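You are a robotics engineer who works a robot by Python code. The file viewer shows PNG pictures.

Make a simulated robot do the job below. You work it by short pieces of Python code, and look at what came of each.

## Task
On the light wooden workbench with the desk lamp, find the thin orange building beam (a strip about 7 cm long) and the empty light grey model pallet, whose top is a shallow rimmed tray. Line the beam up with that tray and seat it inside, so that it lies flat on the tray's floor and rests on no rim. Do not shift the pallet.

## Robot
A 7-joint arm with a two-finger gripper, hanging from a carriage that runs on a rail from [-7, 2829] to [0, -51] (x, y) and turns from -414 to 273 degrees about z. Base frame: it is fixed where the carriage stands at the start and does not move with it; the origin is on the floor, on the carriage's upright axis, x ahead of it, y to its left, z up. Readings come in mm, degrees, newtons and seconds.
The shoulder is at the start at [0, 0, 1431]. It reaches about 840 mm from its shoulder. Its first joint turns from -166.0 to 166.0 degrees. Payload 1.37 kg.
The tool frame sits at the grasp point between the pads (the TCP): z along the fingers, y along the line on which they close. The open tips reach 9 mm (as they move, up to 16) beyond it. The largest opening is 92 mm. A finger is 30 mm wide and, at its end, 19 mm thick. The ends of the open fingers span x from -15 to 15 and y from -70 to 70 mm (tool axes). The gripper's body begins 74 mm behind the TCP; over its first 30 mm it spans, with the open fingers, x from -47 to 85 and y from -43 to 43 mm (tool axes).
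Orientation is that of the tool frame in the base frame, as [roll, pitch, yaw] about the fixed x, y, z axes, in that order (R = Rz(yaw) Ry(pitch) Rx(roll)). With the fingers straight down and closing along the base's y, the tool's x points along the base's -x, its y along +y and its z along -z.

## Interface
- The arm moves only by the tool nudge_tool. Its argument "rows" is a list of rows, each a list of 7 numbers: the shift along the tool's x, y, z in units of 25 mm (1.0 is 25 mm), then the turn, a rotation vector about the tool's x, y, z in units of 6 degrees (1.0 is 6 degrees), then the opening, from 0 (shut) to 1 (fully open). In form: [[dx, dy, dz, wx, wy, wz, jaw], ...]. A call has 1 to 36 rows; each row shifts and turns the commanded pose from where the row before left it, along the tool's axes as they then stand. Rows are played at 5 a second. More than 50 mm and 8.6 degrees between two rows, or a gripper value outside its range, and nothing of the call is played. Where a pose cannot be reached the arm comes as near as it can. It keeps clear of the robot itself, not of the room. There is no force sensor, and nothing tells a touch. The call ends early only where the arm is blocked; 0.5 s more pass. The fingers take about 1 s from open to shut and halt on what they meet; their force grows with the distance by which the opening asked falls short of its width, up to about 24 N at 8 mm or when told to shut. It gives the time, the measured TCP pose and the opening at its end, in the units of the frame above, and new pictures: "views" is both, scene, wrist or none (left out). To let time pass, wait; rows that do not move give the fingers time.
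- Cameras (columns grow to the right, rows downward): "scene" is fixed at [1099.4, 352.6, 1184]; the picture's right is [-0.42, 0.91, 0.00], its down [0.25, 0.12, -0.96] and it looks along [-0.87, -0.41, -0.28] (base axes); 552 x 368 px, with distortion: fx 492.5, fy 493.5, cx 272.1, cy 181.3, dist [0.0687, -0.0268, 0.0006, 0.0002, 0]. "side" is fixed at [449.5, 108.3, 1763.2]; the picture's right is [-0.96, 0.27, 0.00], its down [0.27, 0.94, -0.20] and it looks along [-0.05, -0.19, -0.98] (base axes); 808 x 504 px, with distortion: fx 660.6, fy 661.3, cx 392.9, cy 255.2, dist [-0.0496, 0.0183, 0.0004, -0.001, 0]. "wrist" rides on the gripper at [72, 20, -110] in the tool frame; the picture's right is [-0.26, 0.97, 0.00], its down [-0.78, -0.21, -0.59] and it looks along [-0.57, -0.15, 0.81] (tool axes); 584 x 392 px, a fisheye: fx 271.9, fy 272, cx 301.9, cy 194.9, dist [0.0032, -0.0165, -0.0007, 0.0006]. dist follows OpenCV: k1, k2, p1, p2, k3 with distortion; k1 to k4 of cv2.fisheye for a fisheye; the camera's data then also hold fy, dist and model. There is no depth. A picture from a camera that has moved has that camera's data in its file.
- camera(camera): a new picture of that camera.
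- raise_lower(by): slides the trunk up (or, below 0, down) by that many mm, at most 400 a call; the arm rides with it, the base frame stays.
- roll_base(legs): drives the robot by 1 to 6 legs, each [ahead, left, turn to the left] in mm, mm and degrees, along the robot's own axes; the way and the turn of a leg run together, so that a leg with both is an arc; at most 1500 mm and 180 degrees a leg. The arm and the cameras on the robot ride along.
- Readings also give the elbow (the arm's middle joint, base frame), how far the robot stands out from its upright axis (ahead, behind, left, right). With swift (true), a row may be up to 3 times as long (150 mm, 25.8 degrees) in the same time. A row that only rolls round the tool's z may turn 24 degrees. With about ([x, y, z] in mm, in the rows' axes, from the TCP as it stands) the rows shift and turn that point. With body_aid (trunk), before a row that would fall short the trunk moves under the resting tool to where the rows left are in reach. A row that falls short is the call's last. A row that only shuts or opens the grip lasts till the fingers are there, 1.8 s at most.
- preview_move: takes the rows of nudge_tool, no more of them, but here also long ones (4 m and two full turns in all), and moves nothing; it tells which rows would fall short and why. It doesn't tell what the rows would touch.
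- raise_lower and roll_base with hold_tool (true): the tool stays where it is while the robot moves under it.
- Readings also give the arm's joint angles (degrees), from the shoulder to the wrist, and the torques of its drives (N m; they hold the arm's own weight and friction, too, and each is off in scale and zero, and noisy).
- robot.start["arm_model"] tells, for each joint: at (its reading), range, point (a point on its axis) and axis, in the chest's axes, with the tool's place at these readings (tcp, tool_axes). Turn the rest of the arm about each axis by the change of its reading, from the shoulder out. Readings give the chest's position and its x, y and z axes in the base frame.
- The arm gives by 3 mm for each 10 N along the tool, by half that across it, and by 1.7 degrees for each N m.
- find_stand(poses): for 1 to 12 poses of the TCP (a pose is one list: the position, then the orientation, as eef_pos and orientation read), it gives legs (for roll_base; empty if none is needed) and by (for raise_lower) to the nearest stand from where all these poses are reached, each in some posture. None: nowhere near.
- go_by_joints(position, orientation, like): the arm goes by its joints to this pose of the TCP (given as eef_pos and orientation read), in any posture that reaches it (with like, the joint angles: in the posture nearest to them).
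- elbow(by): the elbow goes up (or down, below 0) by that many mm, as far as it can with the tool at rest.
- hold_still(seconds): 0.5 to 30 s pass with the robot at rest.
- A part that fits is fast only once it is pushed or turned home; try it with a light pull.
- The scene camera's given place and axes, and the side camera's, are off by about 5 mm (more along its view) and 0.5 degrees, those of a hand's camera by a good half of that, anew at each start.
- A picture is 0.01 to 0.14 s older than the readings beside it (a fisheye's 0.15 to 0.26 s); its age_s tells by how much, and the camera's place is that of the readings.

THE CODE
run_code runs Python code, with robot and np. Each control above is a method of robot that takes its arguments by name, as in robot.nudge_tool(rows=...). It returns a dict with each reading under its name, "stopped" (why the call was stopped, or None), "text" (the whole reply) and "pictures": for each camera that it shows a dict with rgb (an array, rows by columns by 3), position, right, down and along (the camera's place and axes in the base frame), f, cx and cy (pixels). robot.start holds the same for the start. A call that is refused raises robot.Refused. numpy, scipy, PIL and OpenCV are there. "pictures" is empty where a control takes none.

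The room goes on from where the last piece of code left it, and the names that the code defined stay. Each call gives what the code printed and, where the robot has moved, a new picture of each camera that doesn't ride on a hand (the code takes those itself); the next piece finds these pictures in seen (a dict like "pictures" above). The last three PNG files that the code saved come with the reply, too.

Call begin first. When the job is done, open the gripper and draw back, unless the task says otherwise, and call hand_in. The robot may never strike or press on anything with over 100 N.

Request:
begin()

```text
The code runs in /workdir/runs/start0.
t: 0.0
eef_pos: [334.9, 243.6, 1108.7]
orientation: [-180.0, 0.0, -180.0]
gripper_width: 91.6
joint angles: [-44.4, -9.0, 72.4, 51.7, 0.0, -115.2, 44.4]
joint torques: [-0.39, 11.27, 13.41, 6.41, -0.88, 0.27, -0.19]
elbow: [92.9, 91.5, 1238.3]
trunk travel left (down, up): [-550.0, 110.0]
robot x, y, heading: [1.6, -1.1, -0.1]
stands out: [381.0, 98.0, 338.0, 128.0]
chest position: [-0.1, -0.7, 1429.8]
chest axes: [[1.0, 0.0, 0.0], [0.0, 1.0, 0.0], [0.0, 0.0, 1.0]]
at 0 s; pictures: scene, side
```

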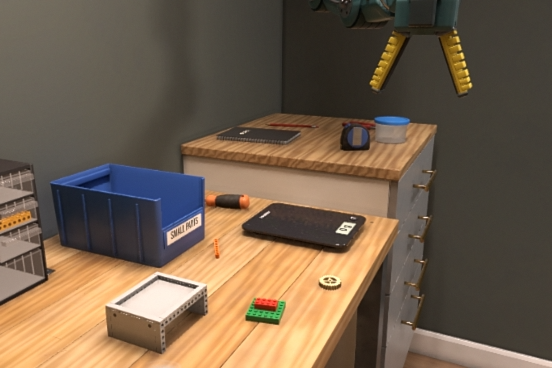

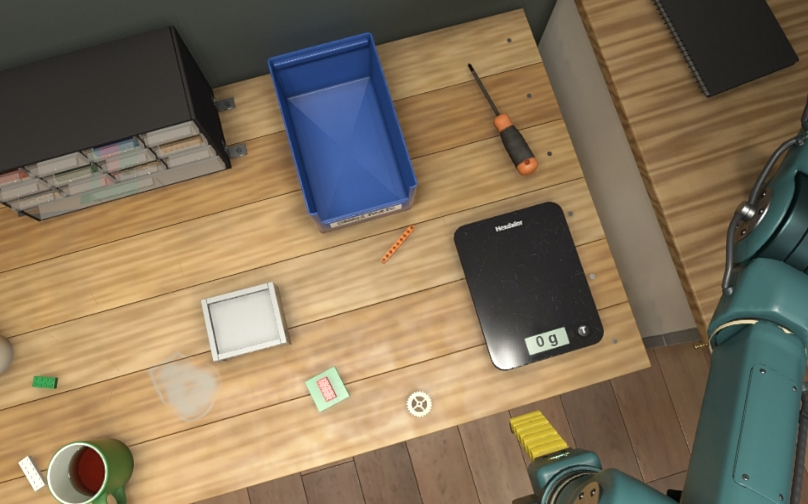

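```python
import numpy as np, cv2, json
from PIL import Image
s=robot.start
for k,v in s.items():
    if k not in('pictures',): print(k,':',v)
for c,p in s['pictures'].items():
    print(c,{k:v for k,v in p.items() if k!='rgb'})
def crop(p,box,z,name):
    im=Image.fromarray(p['rgb'] if isinstance(p,dict) else p).crop(box); im=im.resize((im.width*z,im.height*z),Image.BICUBIC); im.save(name)
crop(s['pictures']['side'],(180,190,440,420),4,'a.png')
crop(s['pictures']['scene'],(90,220,300,368),5,'b.png')
w=robot.camera(camera='wrist'); p=w['pictures']['wrist']; print({k:v for k,v in p.items() if k!='rgb'})
Image.fromarray(p['rgb']).save('c.png')
```

```text
stopped : None
text : t: 0.0
eef_pos: [334.9, 243.6, 1108.7]
orientation: [-180.0, 0.0, -180.0]
gripper_width: 91.6
joint angles: [-44.4, -9.0, 72.4, 51.7, 0.0, -115.2, 44.4]
joint torques: [-0.39, 11.27, 13.41, 6.41, -0.88, 0.27, -0.19]
elbow: [92.9, 91.5, 1238.3]
trunk travel left (down, up): [-550.0, 110.0]
robot x, y, heading: [1.6, -1.1, -0.1]
stands out: [381.0, 98.0, 338.0, 128.0]
chest position: [-0.1, -0.7, 1429.8]
chest axes: [[1.0, 0.0, 0.0], [0.0, 1.0, 0.0], [0.0, 0.0, 1.0]]
t : 0.0
eef_pos : [334.9, 243.6, 1108.7]
orientation : [-180.0, 0.0, -180.0]
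gripper_width : 91.6
joint angles : [-44.4, -9.0, 72.4, 51.7, 0.0, -115.2, 44.4]
joint torques : [-0.39, 11.27, 13.41, 6.41, -0.88, 0.27, -0.19]
elbow : [92.9, 91.5, 1238.3]
trunk travel left (down, up) : [-550.0, 110.0]
robot x, y, heading : [1.6, -1.1, -0.1]
stands out : [381.0, 98.0, 338.0, 128.0]
chest position : [-0.1, -0.7, 1429.8]
chest axes : [[1.0, 0.0, 0.0], [0.0, 1.0, 0.0], [0.0, 0.0, 1.0]]
arm_model : {'at': [-44.44, -8.99, 72.41, 51.74, 0.0, -115.16, 44.44], 'range': [[-164.0, 164.0], [-66.0, 124.0], [-26.0, 95.0], [2.0, 147.0], [-164.0, 164.0], [-115.0, 115.0], [-172.0, 172.0]], 'point': [[0.0, 0.0, 98.3], [0.0, 0.0, 0.0], [-17.4, -17.0, -153.9], [93.4, 91.6, -192.3], [164.2, 161.1, -184.4], [334.5, 243.4, -100.2], [334.5, 243.4, -170.2]], 'axis': [[0.0, 0.0, -1.0], [0.7002, -0.714, 0.0], [0.7002, -0.714, 0.0], [0.7002, -0.714, 0.0], [0.6462, 0.6337, 0.4253], [0.7002, -0.714, 0.0001], [0.0001, 0.0, -1.0]], 'slides': [False, False, False, False, False, False, False], 'tcp': [334.5, 243.4, -323.2], 'tool_axes': [[-1.0, 0.0, -0.0001], [0.0, 1.0, 0.0], [0.0001, 0.0, -1.0]]}
scene {'position': array([1099.4,  352.6, 1184. ]), 'right': array([-0.4225,  0.9064,  0.    ]), 'down': array([ 0.2549,  0.1188, -0.9597]), 'along': array([-0.8698, -0.4055, -0.2812]), 'f': 492.5, 'cx': 272.1, 'cy': 181.3, 'fy': 493.5, 'dist': array([ 0.0687, -0.0268,  0.0006,  0.0002,  0.    ]), 'model': 'radial', 'age_s': 0.041}
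wrist {'position': array([ 262.1,  261.4, 1217.7]), 'right': array([ 0.2615,  0.9652, -0.0012]), 'down': array([ 0.7807, -0.2108,  0.5882]), 'along': array([ 0.5676, -0.1548, -0.8087]), 'f': 271.9, 'cx': 301.9, 'cy': 194.9, 'fy': 272.0, 'dist': array([ 0.0032, -0.0165, -0.0007,  0.0006]), 'model': 'fisheye', 'age_s': 0.166}
side {'position': array([ 449.5,  108.3, 1763.2]), 'right': array([-0.9624,  0.2717,  0.    ]), 'down': array([ 0.2662,  0.9432, -0.1986]), 'along': array([-0.054 , -0.1912, -0.9801]), 'f': 660.6, 'cx': 392.9, 'cy': 255.2, 'fy': 661.3, 'dist': array([-0.0496,  0.0183,  0.0004, -0.001 ,  0.    ]), 'model': 'radial', 'age_s': 0.034}
{'position': array([ 262.1,  261.4, 1217.7]), 'right': array([ 0.2615,  0.9652, -0.0012]), 'down': array([ 0.7807, -0.2108,  0.5882]), 'along': array([ 0.5676, -0.1548, -0.8087]), 'f': 271.9, 'cx': 301.9, 'cy': 194.9, 'fy': 272.0, 'dist': array([ 0.0032, -0.0165, -0.0007,  0.0006]), 'model': 'fisheye', 'age_s': 0.166}
at 0 s; pictures: a.png, b.png, c.png
```

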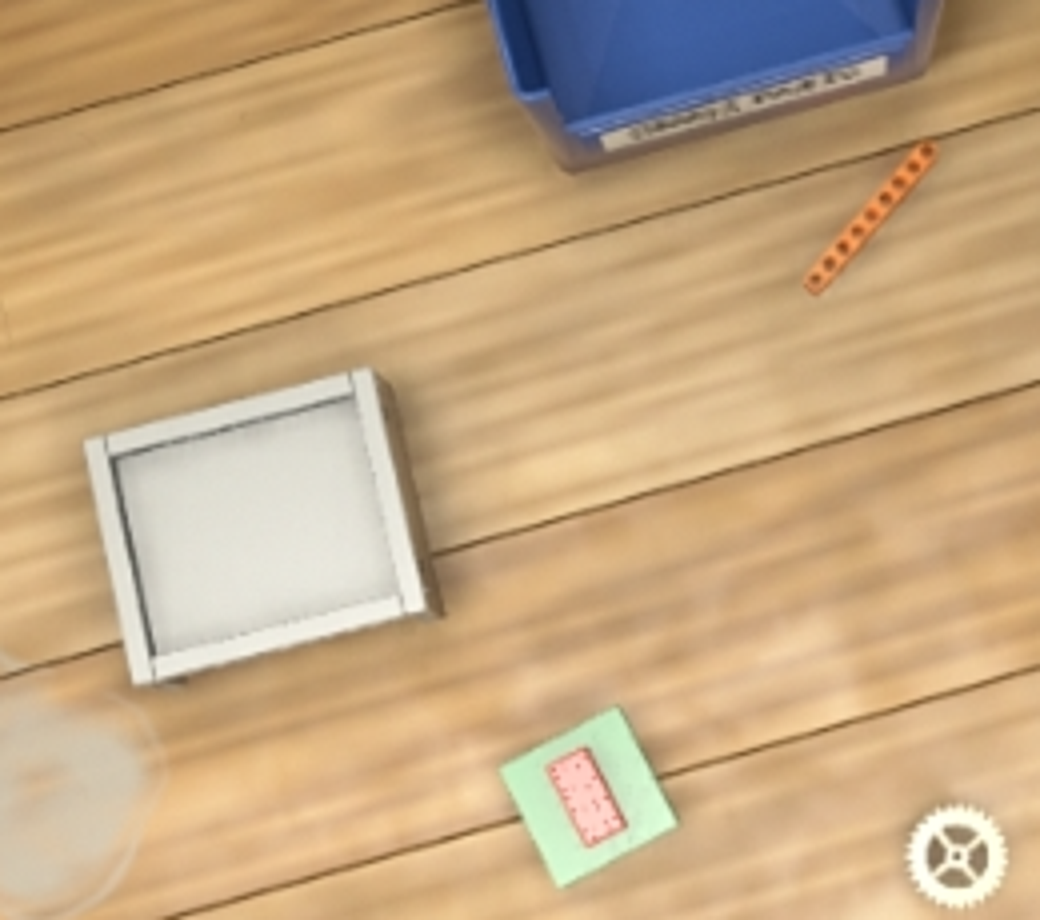

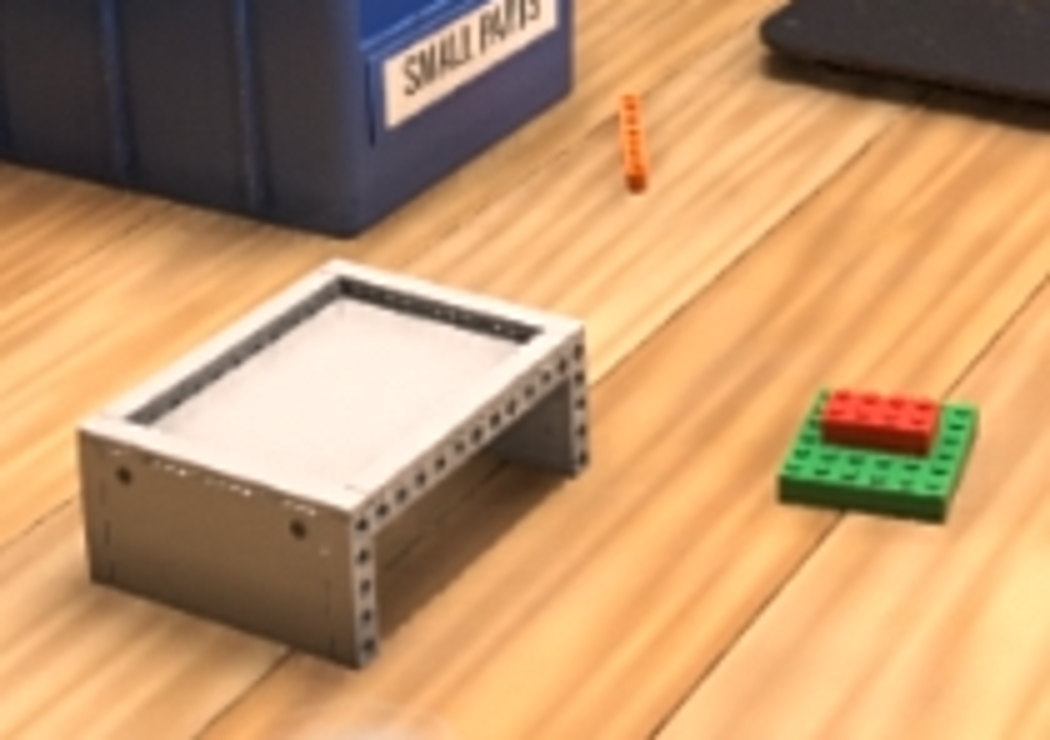

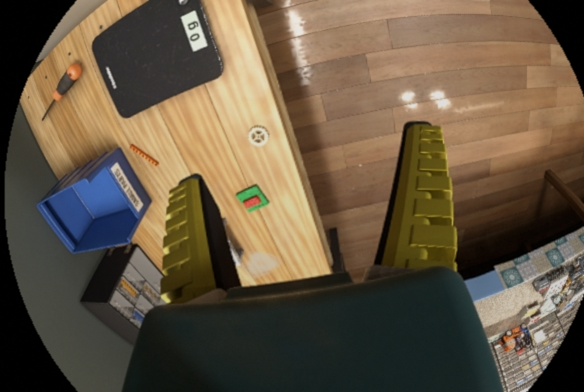

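```python
from scipy.spatial.transform import Rotation as Rot
def KK(p): return np.array([[p['f'],0,p['cx']],[0,p['fy'],p['cy']],[0,0,1.]])
def Rc(p): return np.array([p['right'],p['down'],p['along']]).T
def ray(p,uv):
    a=np.array(uv,float).reshape(1,1,2)
    if p['model']=='fisheye': n=cv2.fisheye.undistortPoints(a,KK(p),np.array(p['dist'],float))
    else: n=cv2.undistortPoints(a,KK(p),np.array(p['dist'],float))
    d=Rc(p)@np.array([n[0,0,0],n[0,0,1],1.]); return np.array(p['position'],float),d/np.linalg.norm(d)
def proj(p,X):
    X=np.atleast_2d(np.array(X,float)); c=(X-p['position'])@Rc(p)
    if p['model']=='fisheye': uv,_=cv2.fisheye.projectPoints(c.reshape(-1,1,3),np.zeros(3),np.zeros(3),KK(p),np.array(p['dist'],float))
    else: uv,_=cv2.projectPoints(c.reshape(-1,1,3),np.zeros(3),np.zeros(3),KK(p),np.array(p['dist'],float))
    return uv.reshape(-1,2)
def tri(obs):
    A=np.zeros((3,3));b=np.zeros(3);rs=[ray(p,uv) for p,uv in obs]
    for o,d in rs:
        M=np.eye(3)-np.outer(d,d);A+=M;b+=M@o
    X=np.linalg.solve(A,b)
    return X,[np.linalg.norm(np.cross(X-o,d)) for o,d in rs]
def onz(p,uv,z):
    o,d=ray(p,uv); return o+d*(z-o[2])/d[2]
np.set_printoptions(precision=2,suppress=True,linewidth=160)
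S0=s['pictures']['side'];C0=s['pictures']['scene'];W0=p
sa=lambda x,y:(180+(x+.5)/4-.5,190+(y+.5)/4-.5)
sb=lambda x,y:(90+(x+.5)/5-.5,220+(y+.5)/5-.5)
pairs={'pal BR(near robot,+y)':(sa(425,610),sb(585,325)),'pal TR':(sa(370,368),sb(338,260)),'pal TL':(sa(84,442),sb(79,430)),'pal BL':(sa(135,686),sb(358,515)),
'beam near':(sa(812,286),sb(637,178)),'beam far':(sa(930,146),sb(630,96)),'gear':(sa(957,856),(330,281.5))}
for k,(a,b) in pairs.items(): print(k,*tri([(S0,a),(C0,b)]))
```

```text
pal BR(near robot,+y) [573.99   7.26 851.72] [np.float64(0.4521111061057397), np.float64(0.4521111061056852)]
pal TR [571.98 -79.12 852.69] [np.float64(0.18677186277337487), np.float64(0.18677186277341765)]
pal TL [674.58 -81.11 851.72] [np.float64(0.2329401882094761), np.float64(0.23294018820937604)]
pal BL [675.89   6.21 850.53] [np.float64(0.46721498604322853), np.float64(0.46721498604330314)]
beam near [414.43 -73.3  813.44] [np.float64(0.8188759704712516), np.float64(0.8188759704711646)]
beam far [ 358.23 -110.98  816.33] [np.float64(0.195583799069361), np.float64(0.1955837990692187)]
gear [419.83 137.37 811.88] [np.float64(0.3934731250930586), np.float64(0.3934731250930446)]
at 0 s; pictures: none, as the robot has not moved
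```

```python
for k,(a,b) in {'bin front top R':((415,184),(203,178)),'bin front top L':((310,213),(160,199)),'bin bot L':((322,232),(160,267)),'bin bot R':((411,209),(205,238)),'bin back L':((268,60),(51,182))}.items(): print(k,*tri([(S0,a),(C0,b)]))
r=robot.nudge_tool(rows=[[0,0,0,0,0,0,0]],views='both'); print(r['text'])
crop(r['pictures']['scene'],(340,0,500,130),6,'a.png')
crop(C0,(340,0,500,130),6,'b.png')
crop(r['pictures']['wrist'],(0,0,584,392),2,'c.png')
Wc=r['pictures']['wrist'];Cc=r['pictures']['scene']
print(proj(Cc,[r['eef_pos'],np.array(r['eef_pos'])-[0,0,16]]),proj(Wc,[r['eef_pos'],np.array(r['eef_pos'])-[0,0,16]]))
```

```text
bin front top R [ 349.97 -138.71  930.47] [np.float64(0.6150519738051383), np.float64(0.6150519738052455)]
bin front top L [ 490.64 -134.09  933.05] [np.float64(3.004405777210127), np.float64(3.0044057772101223)]
bin bot L [ 488.89 -140.3   810.36] [np.float64(0.4643194189386858), np.float64(0.4643194189387047)]
bin bot R [ 352.16 -138.28  810.77] [np.float64(0.518033713664552), np.float64(0.5180337136644464)]
bin back L [ 494.57 -362.93  933.52] [np.float64(0.2683571732030018), np.float64(0.2683571732031604)]
t: 1.1
eef_pos: [335.0, 243.5, 1108.7]
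orientation: [-180.0, 0.0, -180.0]
gripper_width: 0.0
joint angles: [-44.4, -9.0, 72.4, 51.7, 0.0, -115.2, 44.4]
joint torques: [-0.09, 11.11, 13.34, 6.27, -0.87, 0.29, -0.23]
elbow: [92.9, 91.5, 1238.3]
joints allow a turn about the tool's z of: [120.0, -210.0]
trunk travel left (down, up): [-550.0, 110.0]
robot x, y, heading: [1.6, -1.1, -0.1]
stands out: [382.0, 98.0, 338.0, 128.0]
chest position: [-0.1, -0.7, 1429.8]
chest axes: [[1.0, 0.0, 0.0], [0.0, 1.0, 0.0], [0.0, 0.0, 1.0]]
[[424.48  88.99]
 [423.46  99.99]] [[306.07 187.68]
 [305.73 170.75]]
at 1 s; pictures: scene, side, a.png, b.png, c.png
```

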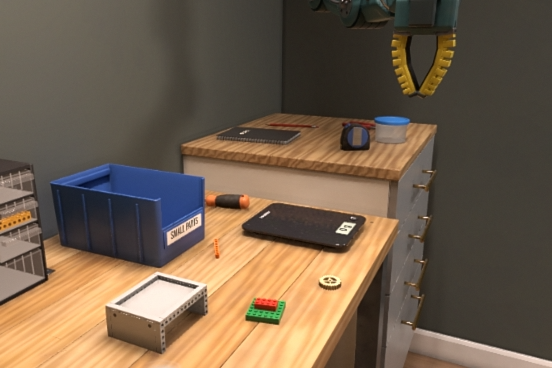

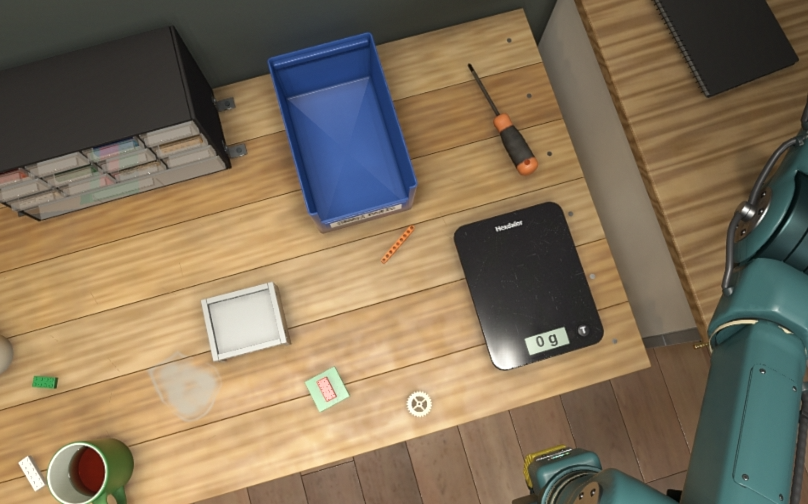

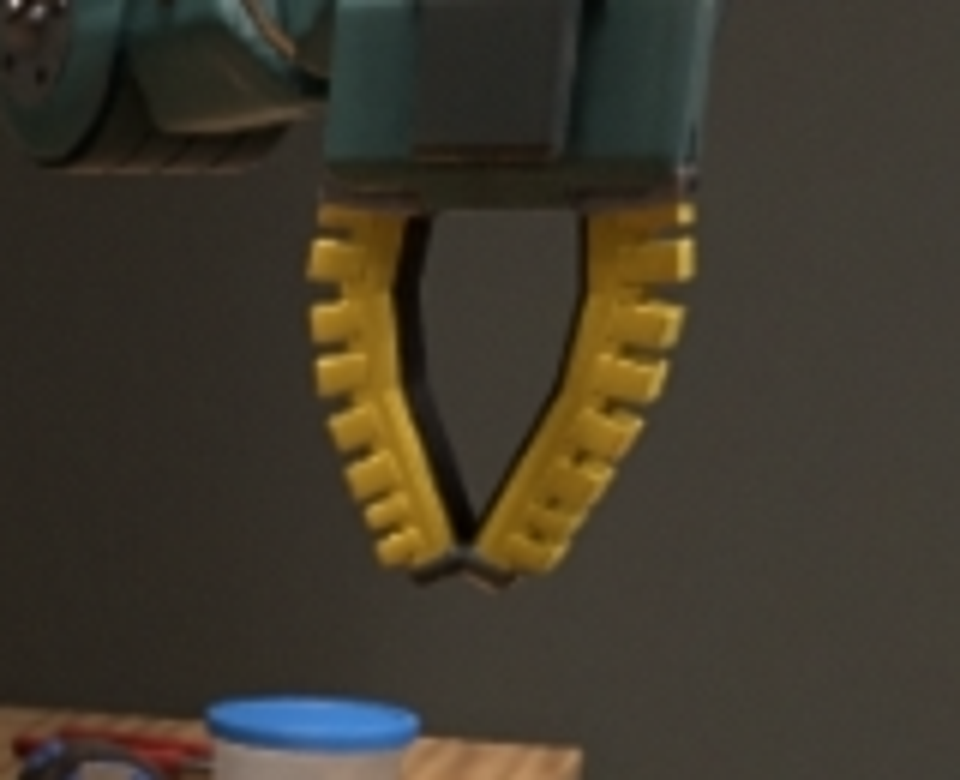

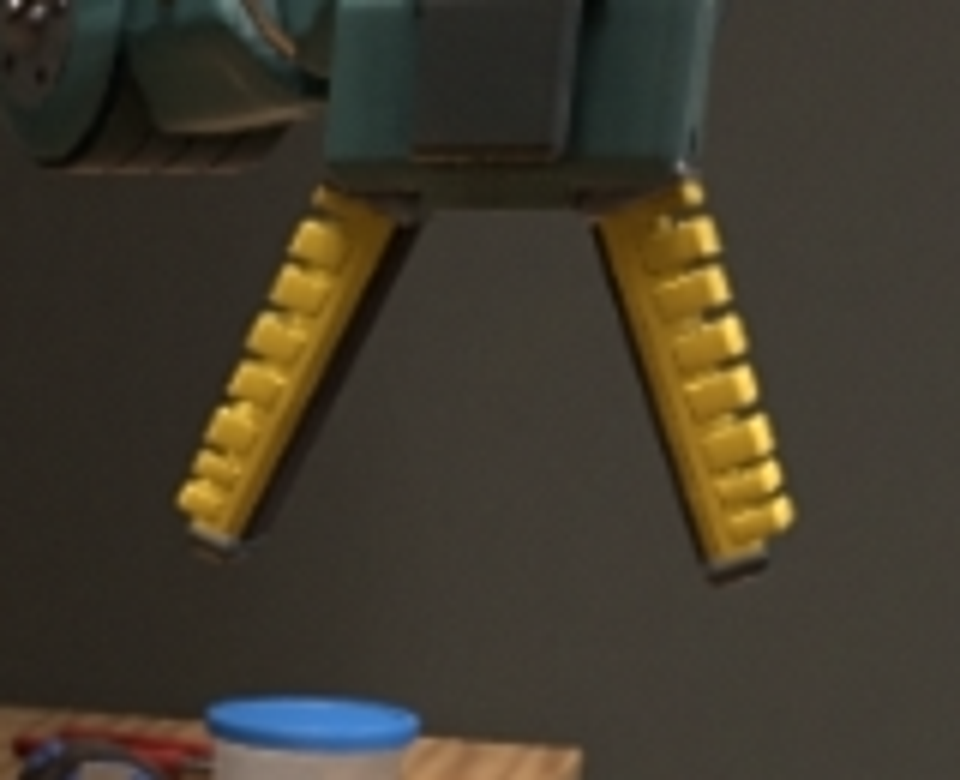

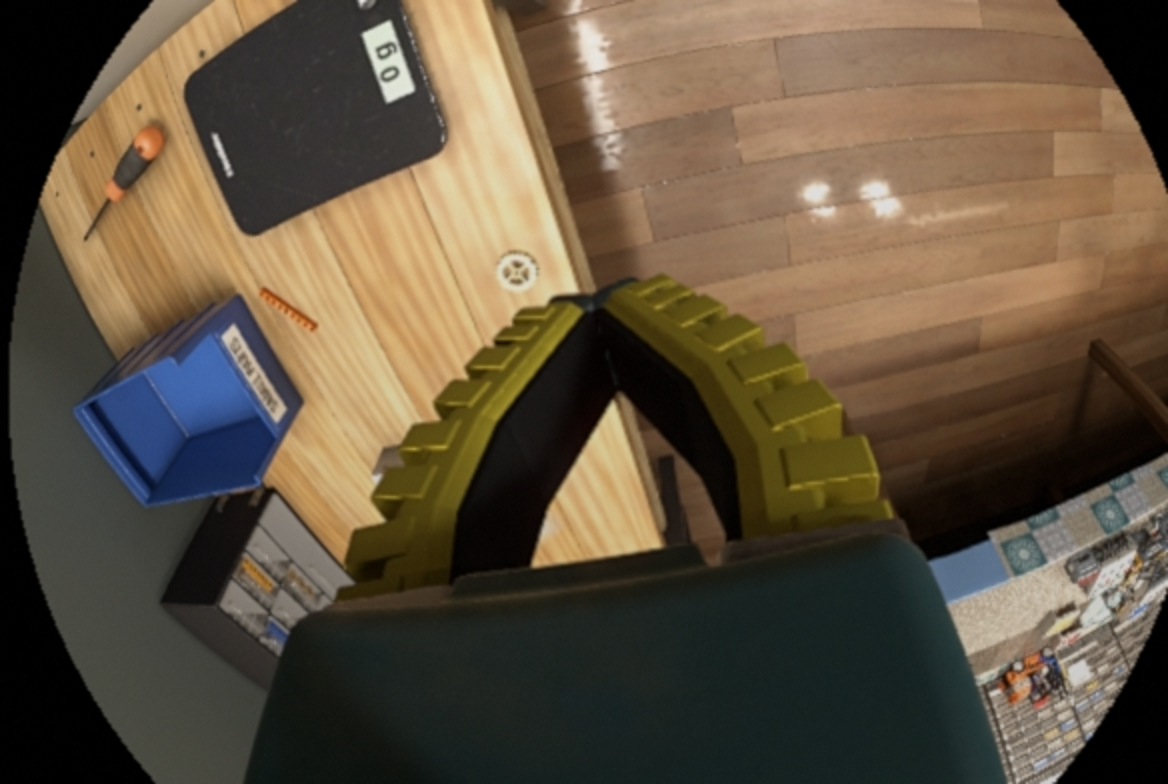

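```python
def RR(o): return Rot.from_euler('xyz',o,degrees=True)
last=r
def state(): return np.array(last['eef_pos'],float),RR(last['orientation'])
def mkrows(P0,R0,P1,R1,jaw,step=20.,astep=6.,n=None):
    P1=np.array(P1,float); rv=(R0.inv()*R1).as_rotvec()
    if n is None: n=max(1,int(np.ceil(max(np.linalg.norm(P1-P0)/step,np.degrees(np.linalg.norm(rv))/astep))))
    rows=[];Rk=R0
    for i in range(n):
        d=Rk.inv().apply((P1-P0)/n)
        rows.append([*(d/25).tolist(),*(np.degrees(rv/n)/6).tolist(),float(jaw)])
        Rk=Rk*Rot.from_rotvec(rv/n)
    return rows
def brief(r): print({k:r.get(k) for k in('t','eef_pos','orientation','gripper_width','joint angles','joint torques','elbow','chest position','stopped')})
poses=[[400,-83,822,180,0,34],[400,-83,950,180,0,34],[608,-37,858,180,0,180],[608,-37,950,180,0,180]]
print(robot.find_stand(poses=poses)['text'])
P,R=state()
print(robot.preview_move(rows=mkrows(P,R,[560,140,1130],RR([180,0,-158]),0))['text'])
print('cab',tri([(S0,(697,333)),(C0,(399,172))]))
for uv in [(399,172),(437,125),(182,146)]: print(onz(C0,uv,900))
```

```text
legs: None
by: None
every row is in reach
cab (array([ 42.36, 156.55, 899.49]), [np.float64(7.562971839373015), np.float64(7.562971839373032)])
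[ 38.59 163.47 900.  ]
[-610.98  158.49  900.  ]
[  16.68 -421.04  900.  ]
at 1 s; pictures: scene, side
```

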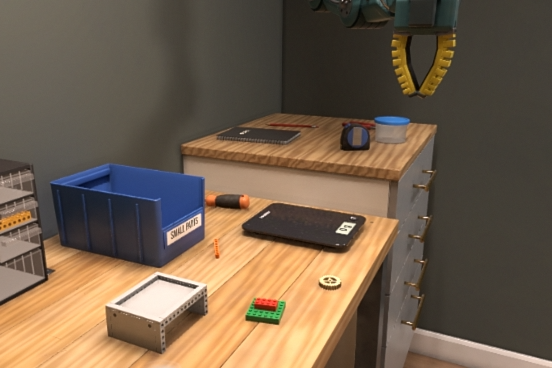

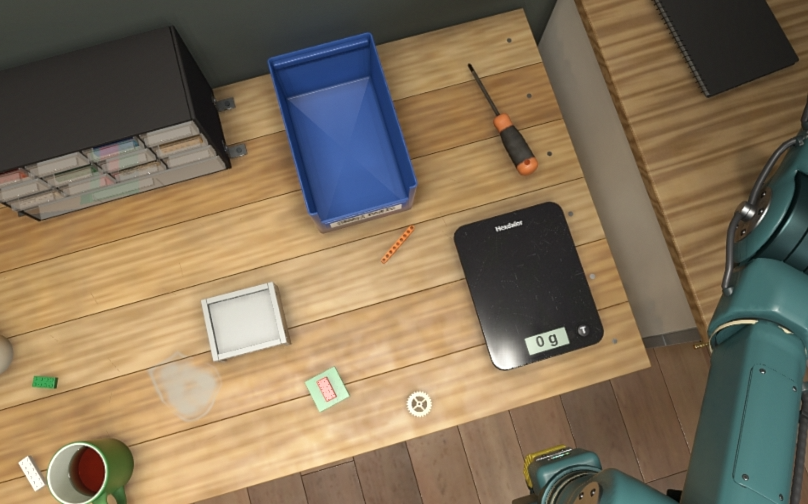

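```python
for q in poses+[[608,-37,858,180,0,0],[590,-37,858,180,0,180],[560,-37,858,180,0,180]]:
    print(q,robot.find_stand(poses=[q])['text'].replace('\n','; '))
AM=s['arm_model']
def fk(q,chest=np.array([0,0,1430.])):
    T=np.eye(4);pts=[]
    for i in range(7):
        a=np.array(AM['axis'][i]);a/=np.linalg.norm(a);pt=np.array(AM['point'][i])
        pts.append(T[:3,:3]@pt+T[:3,3]+chest)
        Rm=Rot.from_rotvec(a*np.radians(q[i]-AM['at'][i])).as_matrix();M=np.eye(4);M[:3,:3]=Rm;M[:3,3]=pt-Rm@pt;T=T@M
    return T[:3,:3]@np.array(AM['tcp'])+T[:3,3]+chest,Rot.from_matrix(T[:3,:3]@np.array(AM['tool_axes']).T),np.array(pts)
from scipy.optimize import least_squares
rng=np.array(AM['range'])
def ik(P,R,q0,cz=1430.):
    ch=np.array([0,0,cz])
    def f(q):
        a,b,_=fk(q,ch);return np.r_[a-P,300*(R.inv()*b).as_rotvec(),0.003*(q-q0)]
    q0=np.array(q0,float)
    o=least_squares(f,np.clip(q0,rng[:,0]+.1,rng[:,1]-.1),bounds=(rng[:,0],rng[:,1]));return o.x,np.linalg.norm(o.fun[:6])
for cz in [1430,1330,1230,1180,1130,1080]:
    for q in poses:
        qq,e=ik(np.array(q[:3],float),RR(q[3:]),[0,20,50,40,0,-90,130 if q[5]==34 else 0],cz); print(cz,q,qq,round(e,1),fk(qq,np.array([0,0,cz]))[2][2:4,2])
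```

```text
[400, -83, 822, 180, 0, 34] legs: []; by: -100.0
[400, -83, 950, 180, 0, 34] legs: []; by: 0.0
[608, -37, 858, 180, 0, 180] legs: None; by: None
[608, -37, 950, 180, 0, 180] legs: None; by: None
[608, -37, 858, 180, 0, 0] legs: None; by: None
[590, -37, 858, 180, 0, 180] legs: None; by: None
[560, -37, 858, 180, 0, 180] legs: []; by: -300.0
1430 [400, -83, 822, 180, 0, 34] [  3.22   6.21  31.87  32.68   0.   -70.77 142.78] 0.0 [1275.11 1174.  ]
1430 [400, -83, 950, 180, 0, 34] [  3.22  -8.1   51.78  50.41   0.   -94.09 142.78] 0.0 [1275.74 1187.18]
1430 [608, -37, 858, 180, 0, 180] [ -3.01  58.68 -12.67  19.42  -0.6  -58.09   3.29] 76.9 [1349.01 1265.94]
1430 [608, -37, 950, 180, 0, 180] [ -2.63  66.37 -12.67  19.47  -0.32 -68.9    2.74] 40.9 [1367.56 1303.51]
1330 [400, -83, 822, 180, 0, 34] [  3.22  -6.41  48.54  47.27   0.   -89.41 142.78] 0.0 [1175.16 1083.05]
1330 [400, -83, 950, 180, 0, 34] [   3.22   -9.58   61.29   58.09    0.   -109.81  142.78] 0.0 [1176.36 1107.28]
1330 [608, -37, 858, 180, 0, 180] [ -2.61  67.07 -12.67  19.48  -0.29 -69.85   2.7 ] 38.3 [1269.3  1207.05]
1330 [608, -37, 950, 180, 0, 180] [ -2.35  75.32 -12.67  19.51  -0.1  -80.63   2.37] 14.0 [1290.53 1250.05]
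1230 [400, -83, 822, 180, 0, 34] [   3.22   -9.83   58.85   56.54    0.   -105.55  142.78] 0.0 [1076.47 1000.68]
1230 [400, -83, 950, 180, 0, 34] [   3.22  -12.78   91.42   36.36    0.   -115.    142.78] 0.0 [1078.05 1081.7 ]
1230 [608, -37, 858, 180, 0, 180] [ -2.34  76.05 -12.67  19.52  -0.09 -81.54   2.35] 12.4 [1192.47 1153.97]
1230 [608, -37, 950, 180, 0, 180] [ -2.21  82.84  -9.97  19.07   0.   -91.93   2.21] 0.0 [1210.59 1198.18]
1180 [400, -83, 822, 180, 0, 34] [   3.22   -9.04   63.14   58.97    0.   -113.08  142.78] 0.0 [1026.12  963.11]
1180 [400, -83, 950, 180, 0, 34] [   3.27   -5.63   95.     27.02   -0.67 -115.    142.44] 25.8 [1024.94 1058.3 ]
1180 [608, -37, 858, 180, 0, 180] [ -2.25  80.68 -12.66  19.53  -0.03 -87.07   2.26] 4.2 [1154.79 1128.95]
1180 [608, -37, 950, 180, 0, 180] [ -2.21  80.17   0.85  17.66   0.   -98.68   2.21] 0.0 [1153.41 1163.71]
1130 [400, -83, 822, 180, 0, 34] [   3.22  -12.12   80.82   46.29    0.   -115.    142.78] 0.0 [977.66 953.7 ]
1130 [400, -83, 950, 180, 0, 34] [   3.84   16.72   95.      2.     -0.61 -115.    141.9 ] 51.1 [ 980.78 1071.08]
1130 [608, -37, 858, 180, 0, 180] [ -2.21  80.46  -5.33  18.39   0.   -93.52   2.21] 0.0 [1104.19 1098.08]
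1130 [608, -37, 950, 180, 0, 180] [  -2.21   87.9    -3.4    17.98    0.   -102.48    2.21] 0.0 [1124.31 1144.27]
1080 [400, -83, 822, 180, 0, 34] [   3.22  -10.91   95.     31.42   -0.2  -115.    142.69] 7.8 [927.   945.84]
1080 [400, -83, 950, 180, 0, 34] [   3.66   20.99   95.      2.     -1.56 -115.    141.65] 70.7 [ 934.54 1034.4 ]
1080 [608, -37, 858, 180, 0, 180] [ -2.21  80.86   0.96  17.63   0.   -99.44   2.21] 0.0 [1055.27 1067.78]
1080 [608, -37, 950, 180, 0, 180] [  -2.25   98.73  -12.66   19.53   -0.02 -105.21    2.24] 3.5 [1103.67 1127.98]
at 1 s; pictures: scene, side
```

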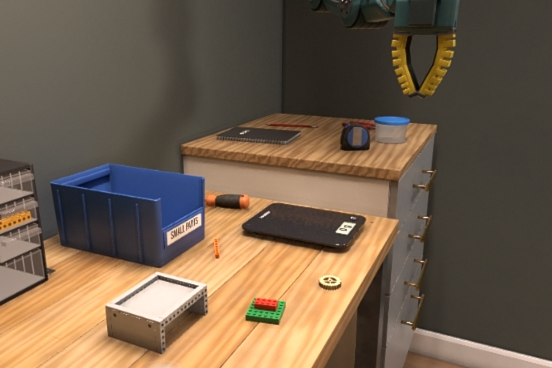

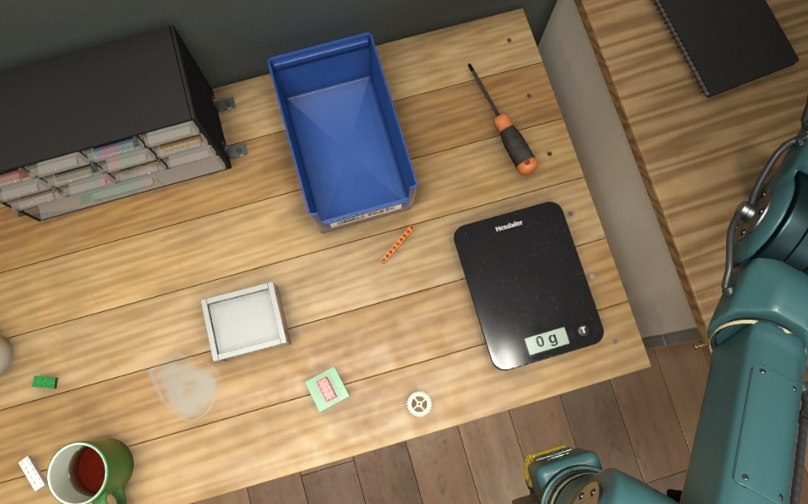

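```python
Pt=np.array([560,70,1470.]); d=Pt-S0['position']; d/=np.linalg.norm(d)
xt=d; yt=np.array([0,1.,0]); yt-=xt*(xt@yt); yt/=np.linalg.norm(yt); zt=np.cross(xt,yt)
Rt=Rot.from_matrix(np.array([xt,yt,zt]).T); print(Rt.as_euler('xyz',degrees=True),zt,proj(S0,Pt))
P,R=state()
rows=mkrows(P,R,Pt,Rt,0,step=25,astep=5)
print(len(rows),robot.preview_move(rows=rows)['text'])
print(ik(Pt,Rt,last['joint angles']))
```

```text
[-17.85  68.25 -19.12] [0.94 0.   0.35] [[127.79 372.31]]
23 every row is in reach
(array([-18.02,  -3.31,  53.95,  78.09, -45.77, -23.83,  29.71]), np.float64(0.000460143132464295))
at 1 s; pictures: scene, side
```

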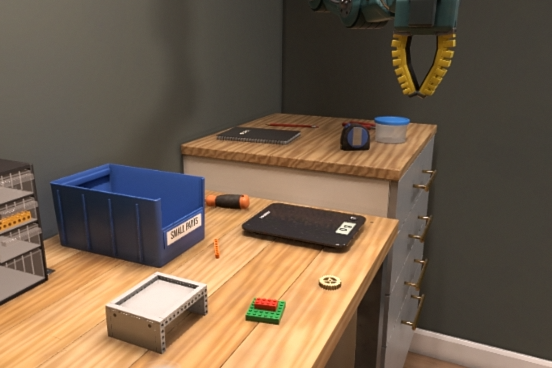

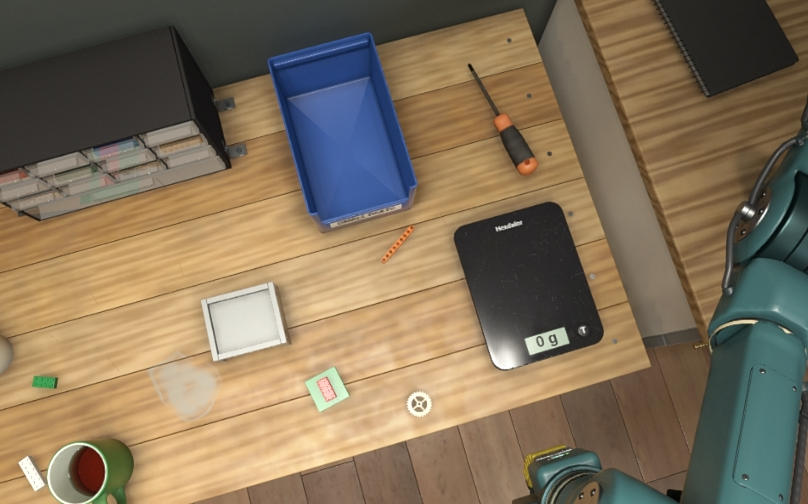

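```python
last=robot.nudge_tool(rows=rows,views='both'); brief(last)
def rect(p,P,R,ys=(-60,60),zs=(-40,30),x=0,k=8):
    Y,Z=np.meshgrid(np.arange(ys[0],ys[1],1/k),np.arange(zs[0],zs[1],1/k))
    X=P+R.apply(np.c_[np.full(Y.size,x),Y.ravel(),Z.ravel()])
    uv=proj(p,X).astype(np.float32).reshape(*Y.shape,2)
    im=cv2.remap(p['rgb'],uv[...,0],uv[...,1],cv2.INTER_CUBIC)
    for z in range(int(np.ceil(zs[0]/10))*10,zs[1],10):
        yy=int((z-zs[0])*k); cv2.line(im,(0,yy),(25,yy),(255,0,0),1); cv2.putText(im,str(z),(28,yy+4),0,.45,(255,0,0),1)
    for y in range(int(np.ceil(ys[0]/10))*10,ys[1],10):
        xx=int((y-ys[0])*k); cv2.line(im,(xx,0),(xx,15),(255,0,0),1); cv2.putText(im,str(y),(xx-8,28),0,.45,(255,0,0),1)
    return im
FS={}
for j in [0,0.08,0.16,0.3,0.5,1.0]:
    last=robot.nudge_tool(rows=[[0,0,0,0,0,0,j]]*4)
    FS[j]=(robot.camera(camera='side')['pictures']['side'],robot.camera(camera='wrist')['pictures']['wrist'],*state(),last['gripper_width']); print(j,last['gripper_width'])
ims=[rect(FS[j][0],FS[j][2],FS[j][3],ys=(-45,45),zs=(-25,30),x=-15,k=7) for j in [0,0.08,0.16,0.3]]
Image.fromarray(np.vstack([np.hstack(ims[:2]),np.hstack(ims[2:])])).save('a.png')
ims=[rect(FS[j][0],FS[j][2],FS[j][3],ys=(-80,80),zs=(-25,30),x=-15,k=7) for j in [0.5,1.0]]
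Image.fromarray(np.vstack(ims)).save('b.png')
crop(FS[1.0][1],(0,0,584,392),2,'c.png')
```

```text
{'t': 6.2, 'eef_pos': [558.4, 70.0, 1469.2], 'orientation': [-17.9, 68.6, -19.2], 'gripper_width': 0.0, 'joint angles': [-17.3, -6.5, 54.9, 76.2, -51.5, -20.8, 36.6], 'joint torques': [-0.2, 11.99, 13.77, 7.14, -0.87, 1.36, -0.19], 'elbow': [116.6, 34.8, 1218.2], 'chest position': [0.5, 0.7, 1449.3], 'stopped': None}
0 0.0
0.08 9.7
0.16 15.8
0.3 29.2
0.5 47.6
1.0 92.2
at 13 s; pictures: scene, side, a.png, b.png, c.png
```

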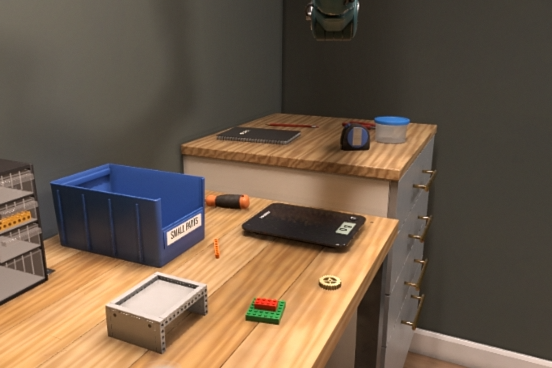

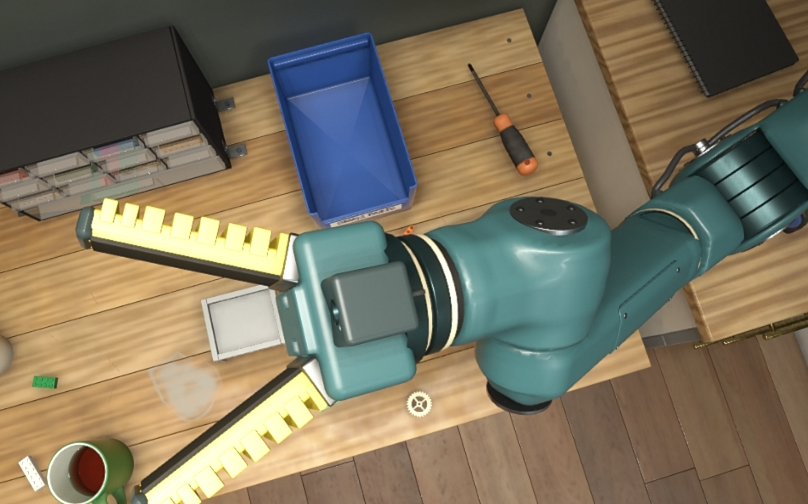

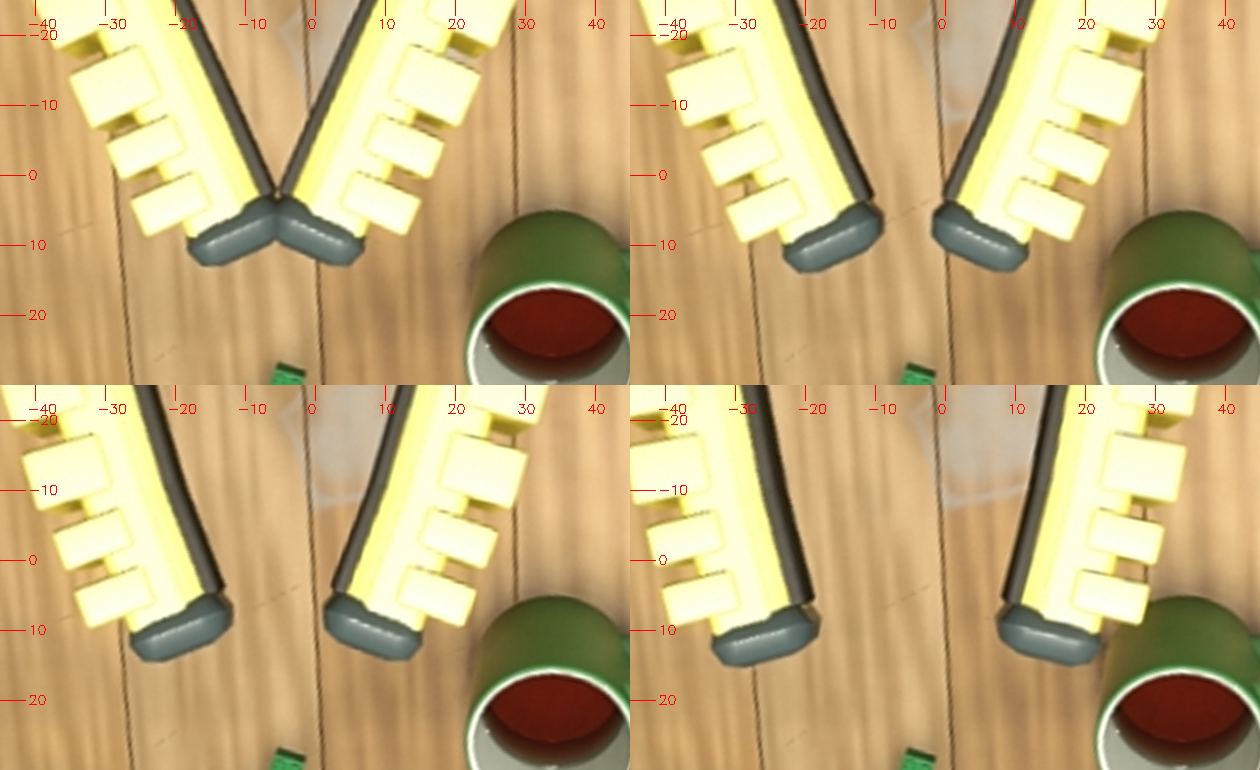

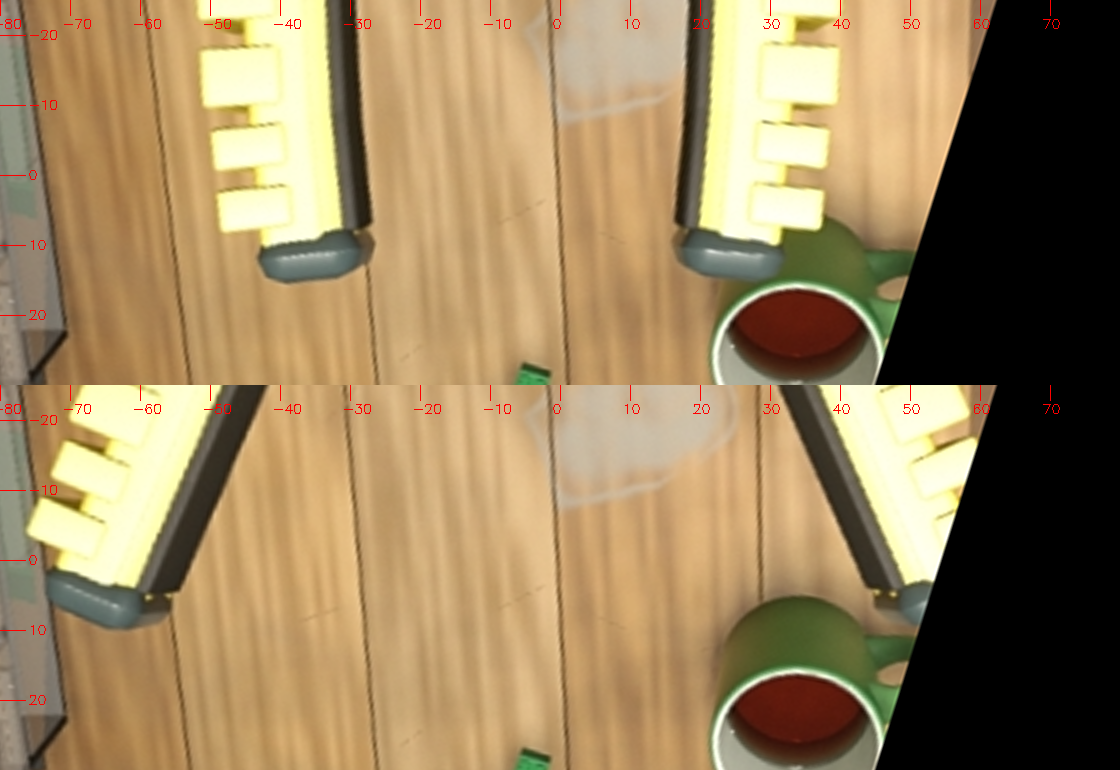

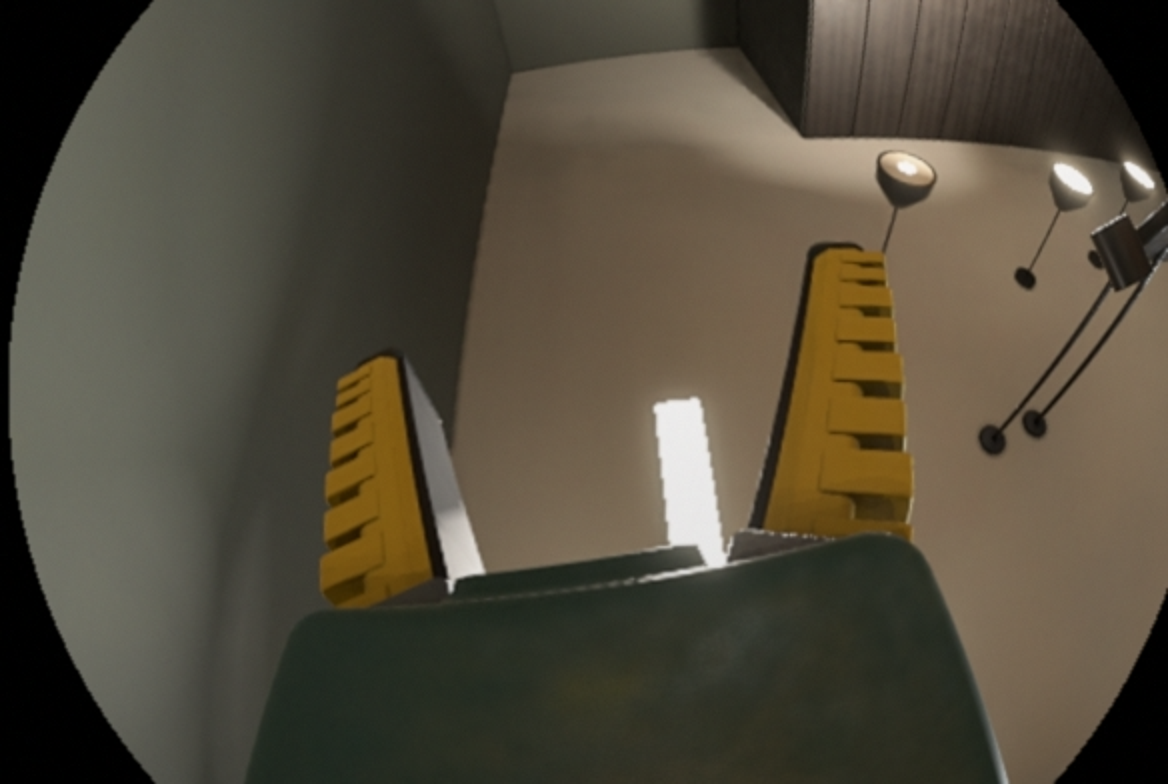

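```python
def go(P1,o,jaw,step=20.,astep=6.,views=None,n=None,prev=True,**kw):
    global last
    R1=o if isinstance(o,Rot) else RR(o)
    P,R=state(); rows=mkrows(P,R,P1,R1,jaw,step,astep,n)
    assert len(rows)<=36,len(rows)
    if prev:
        t=robot.preview_move(rows=rows)['text']
        if 'every row is in reach' not in t: print('PREVIEW',t); return False
    if views: kw['views']=views
    last=robot.nudge_tool(rows=rows,**kw)
    P,R=state(); print('at',last['eef_pos'],last['orientation'],'w',last['gripper_width'],'err',P-P1,'stopped',last['stopped'])
    return True
def wrist():
    w=robot.camera(camera='wrist'); p=w['pictures']['wrist']; p['P'],p['R']=state(); return p
go([480,20,1100],[180,0,180],0.5,step=22); brief(last)
robot.hold_still(seconds=0.5)
WA=wrist(); crop(WA,(0,0,584,392),2,'a.png')
```

```text
at [479.5, 17.8, 1098.0] [-179.9, 0.2, 180.0] w 46.8 err [-0.5 -2.2 -2. ] stopped None
{'t': 17.7, 'eef_pos': [479.5, 17.8, 1098.0], 'orientation': [-179.9, 0.2, 180.0], 'gripper_width': 46.8, 'joint angles': [-9.4, 9.9, 59.0, 36.3, -0.1, -105.0, 9.3], 'joint torques': [-0.39, 13.78, 13.79, 7.01, -0.98, 0.33, -0.19], 'elbow': [180.5, 30.4, 1278.6], 'chest position': [0.3, 0.6, 1455.5], 'stopped': None}
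at 18 s; pictures: scene, side, a.png
```

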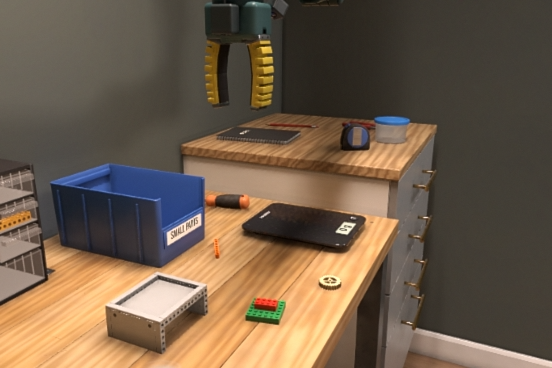

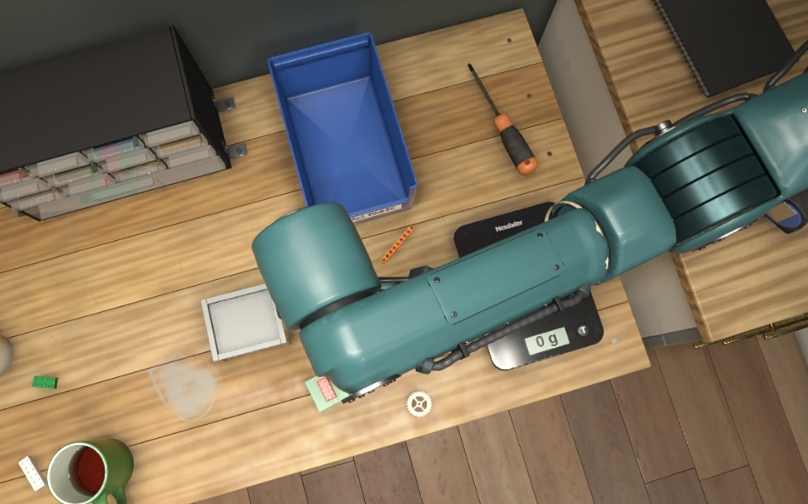

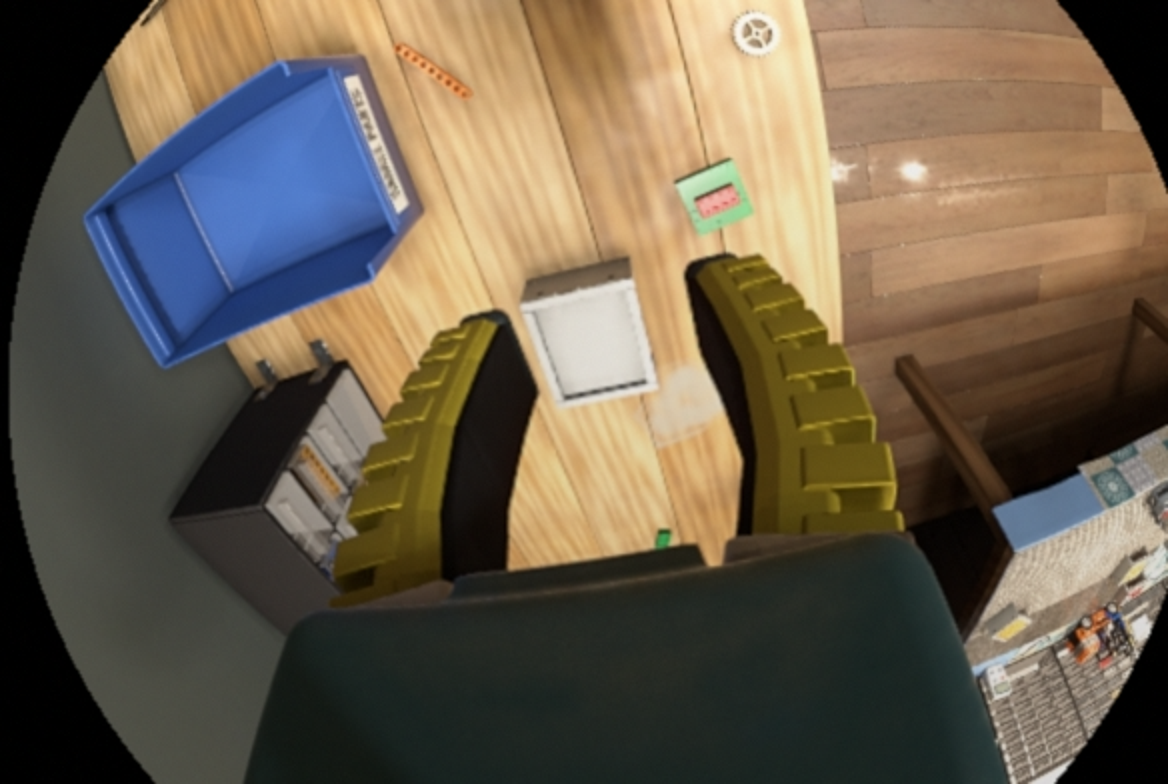

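```python
last=robot.raise_lower(by=-130); brief(last)
go([540,-37,950],[180,0,180],0.5); brief(last)
robot.hold_still(seconds=0.5); WB=wrist(); crop(WB,(0,0,584,392),2,'a.png')
for cz in [1250,1200,1150,1120]:
    print(cz,ik(np.array([540,-37,950.]),RR([180,0,180]),last['joint angles'],cz))
```

```text
{'t': 20.3, 'eef_pos': [479.2, 17.7, 968.1], 'orientation': [-179.9, 0.2, 180.0], 'gripper_width': 46.8, 'joint angles': [-9.4, 10.2, 58.3, 36.7, -0.1, -105.0, 9.4], 'joint torques': [-0.04, 14.48, 13.29, 6.45, -0.96, 0.39, -0.21], 'elbow': [182.5, 31.4, 1147.0], 'chest position': [0.1, -0.4, 1326.0], 'stopped': None}
at [539.7, -35.9, 949.4] [180.0, -0.1, -180.0] w 46.8 err [-0.3  1.1 -0.6] stopped None
{'t': 21.8, 'eef_pos': [539.7, -35.9, 949.4], 'orientation': [180.0, -0.1, -180.0], 'gripper_width': 46.8, 'joint angles': [-2.6, 33.4, 39.2, 22.4, 0.1, -95.1, 2.5], 'joint torques': [-0.35, 17.7, 14.3, 6.95, -1.07, 0.38, -0.1], 'elbow': [243.1, 10.2, 1182.4], 'chest position': [0.2, -0.4, 1326.0], 'stopped': None}
1250 (array([  -2.49,   34.42,   46.45,   24.14,    0.  , -105.02,    2.49]), np.float64(4.034717720315222e-05))
1200 (array([  -2.49,   37.76,   49.05,   23.81,    0.  , -110.63,    2.49]), np.float64(4.502278705519089e-05))
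1150 (array([  -2.49,   42.91,   51.07,   21.02,    0.  , -115.  ,    2.49]), np.float64(5.475356195287231e-05))
1120 (array([  -2.49,   47.21,   55.11,   12.68,    0.  , -115.  ,    2.49]), np.float64(0.00010112623483465046))
at 22 s; pictures: scene, side, a.png
```

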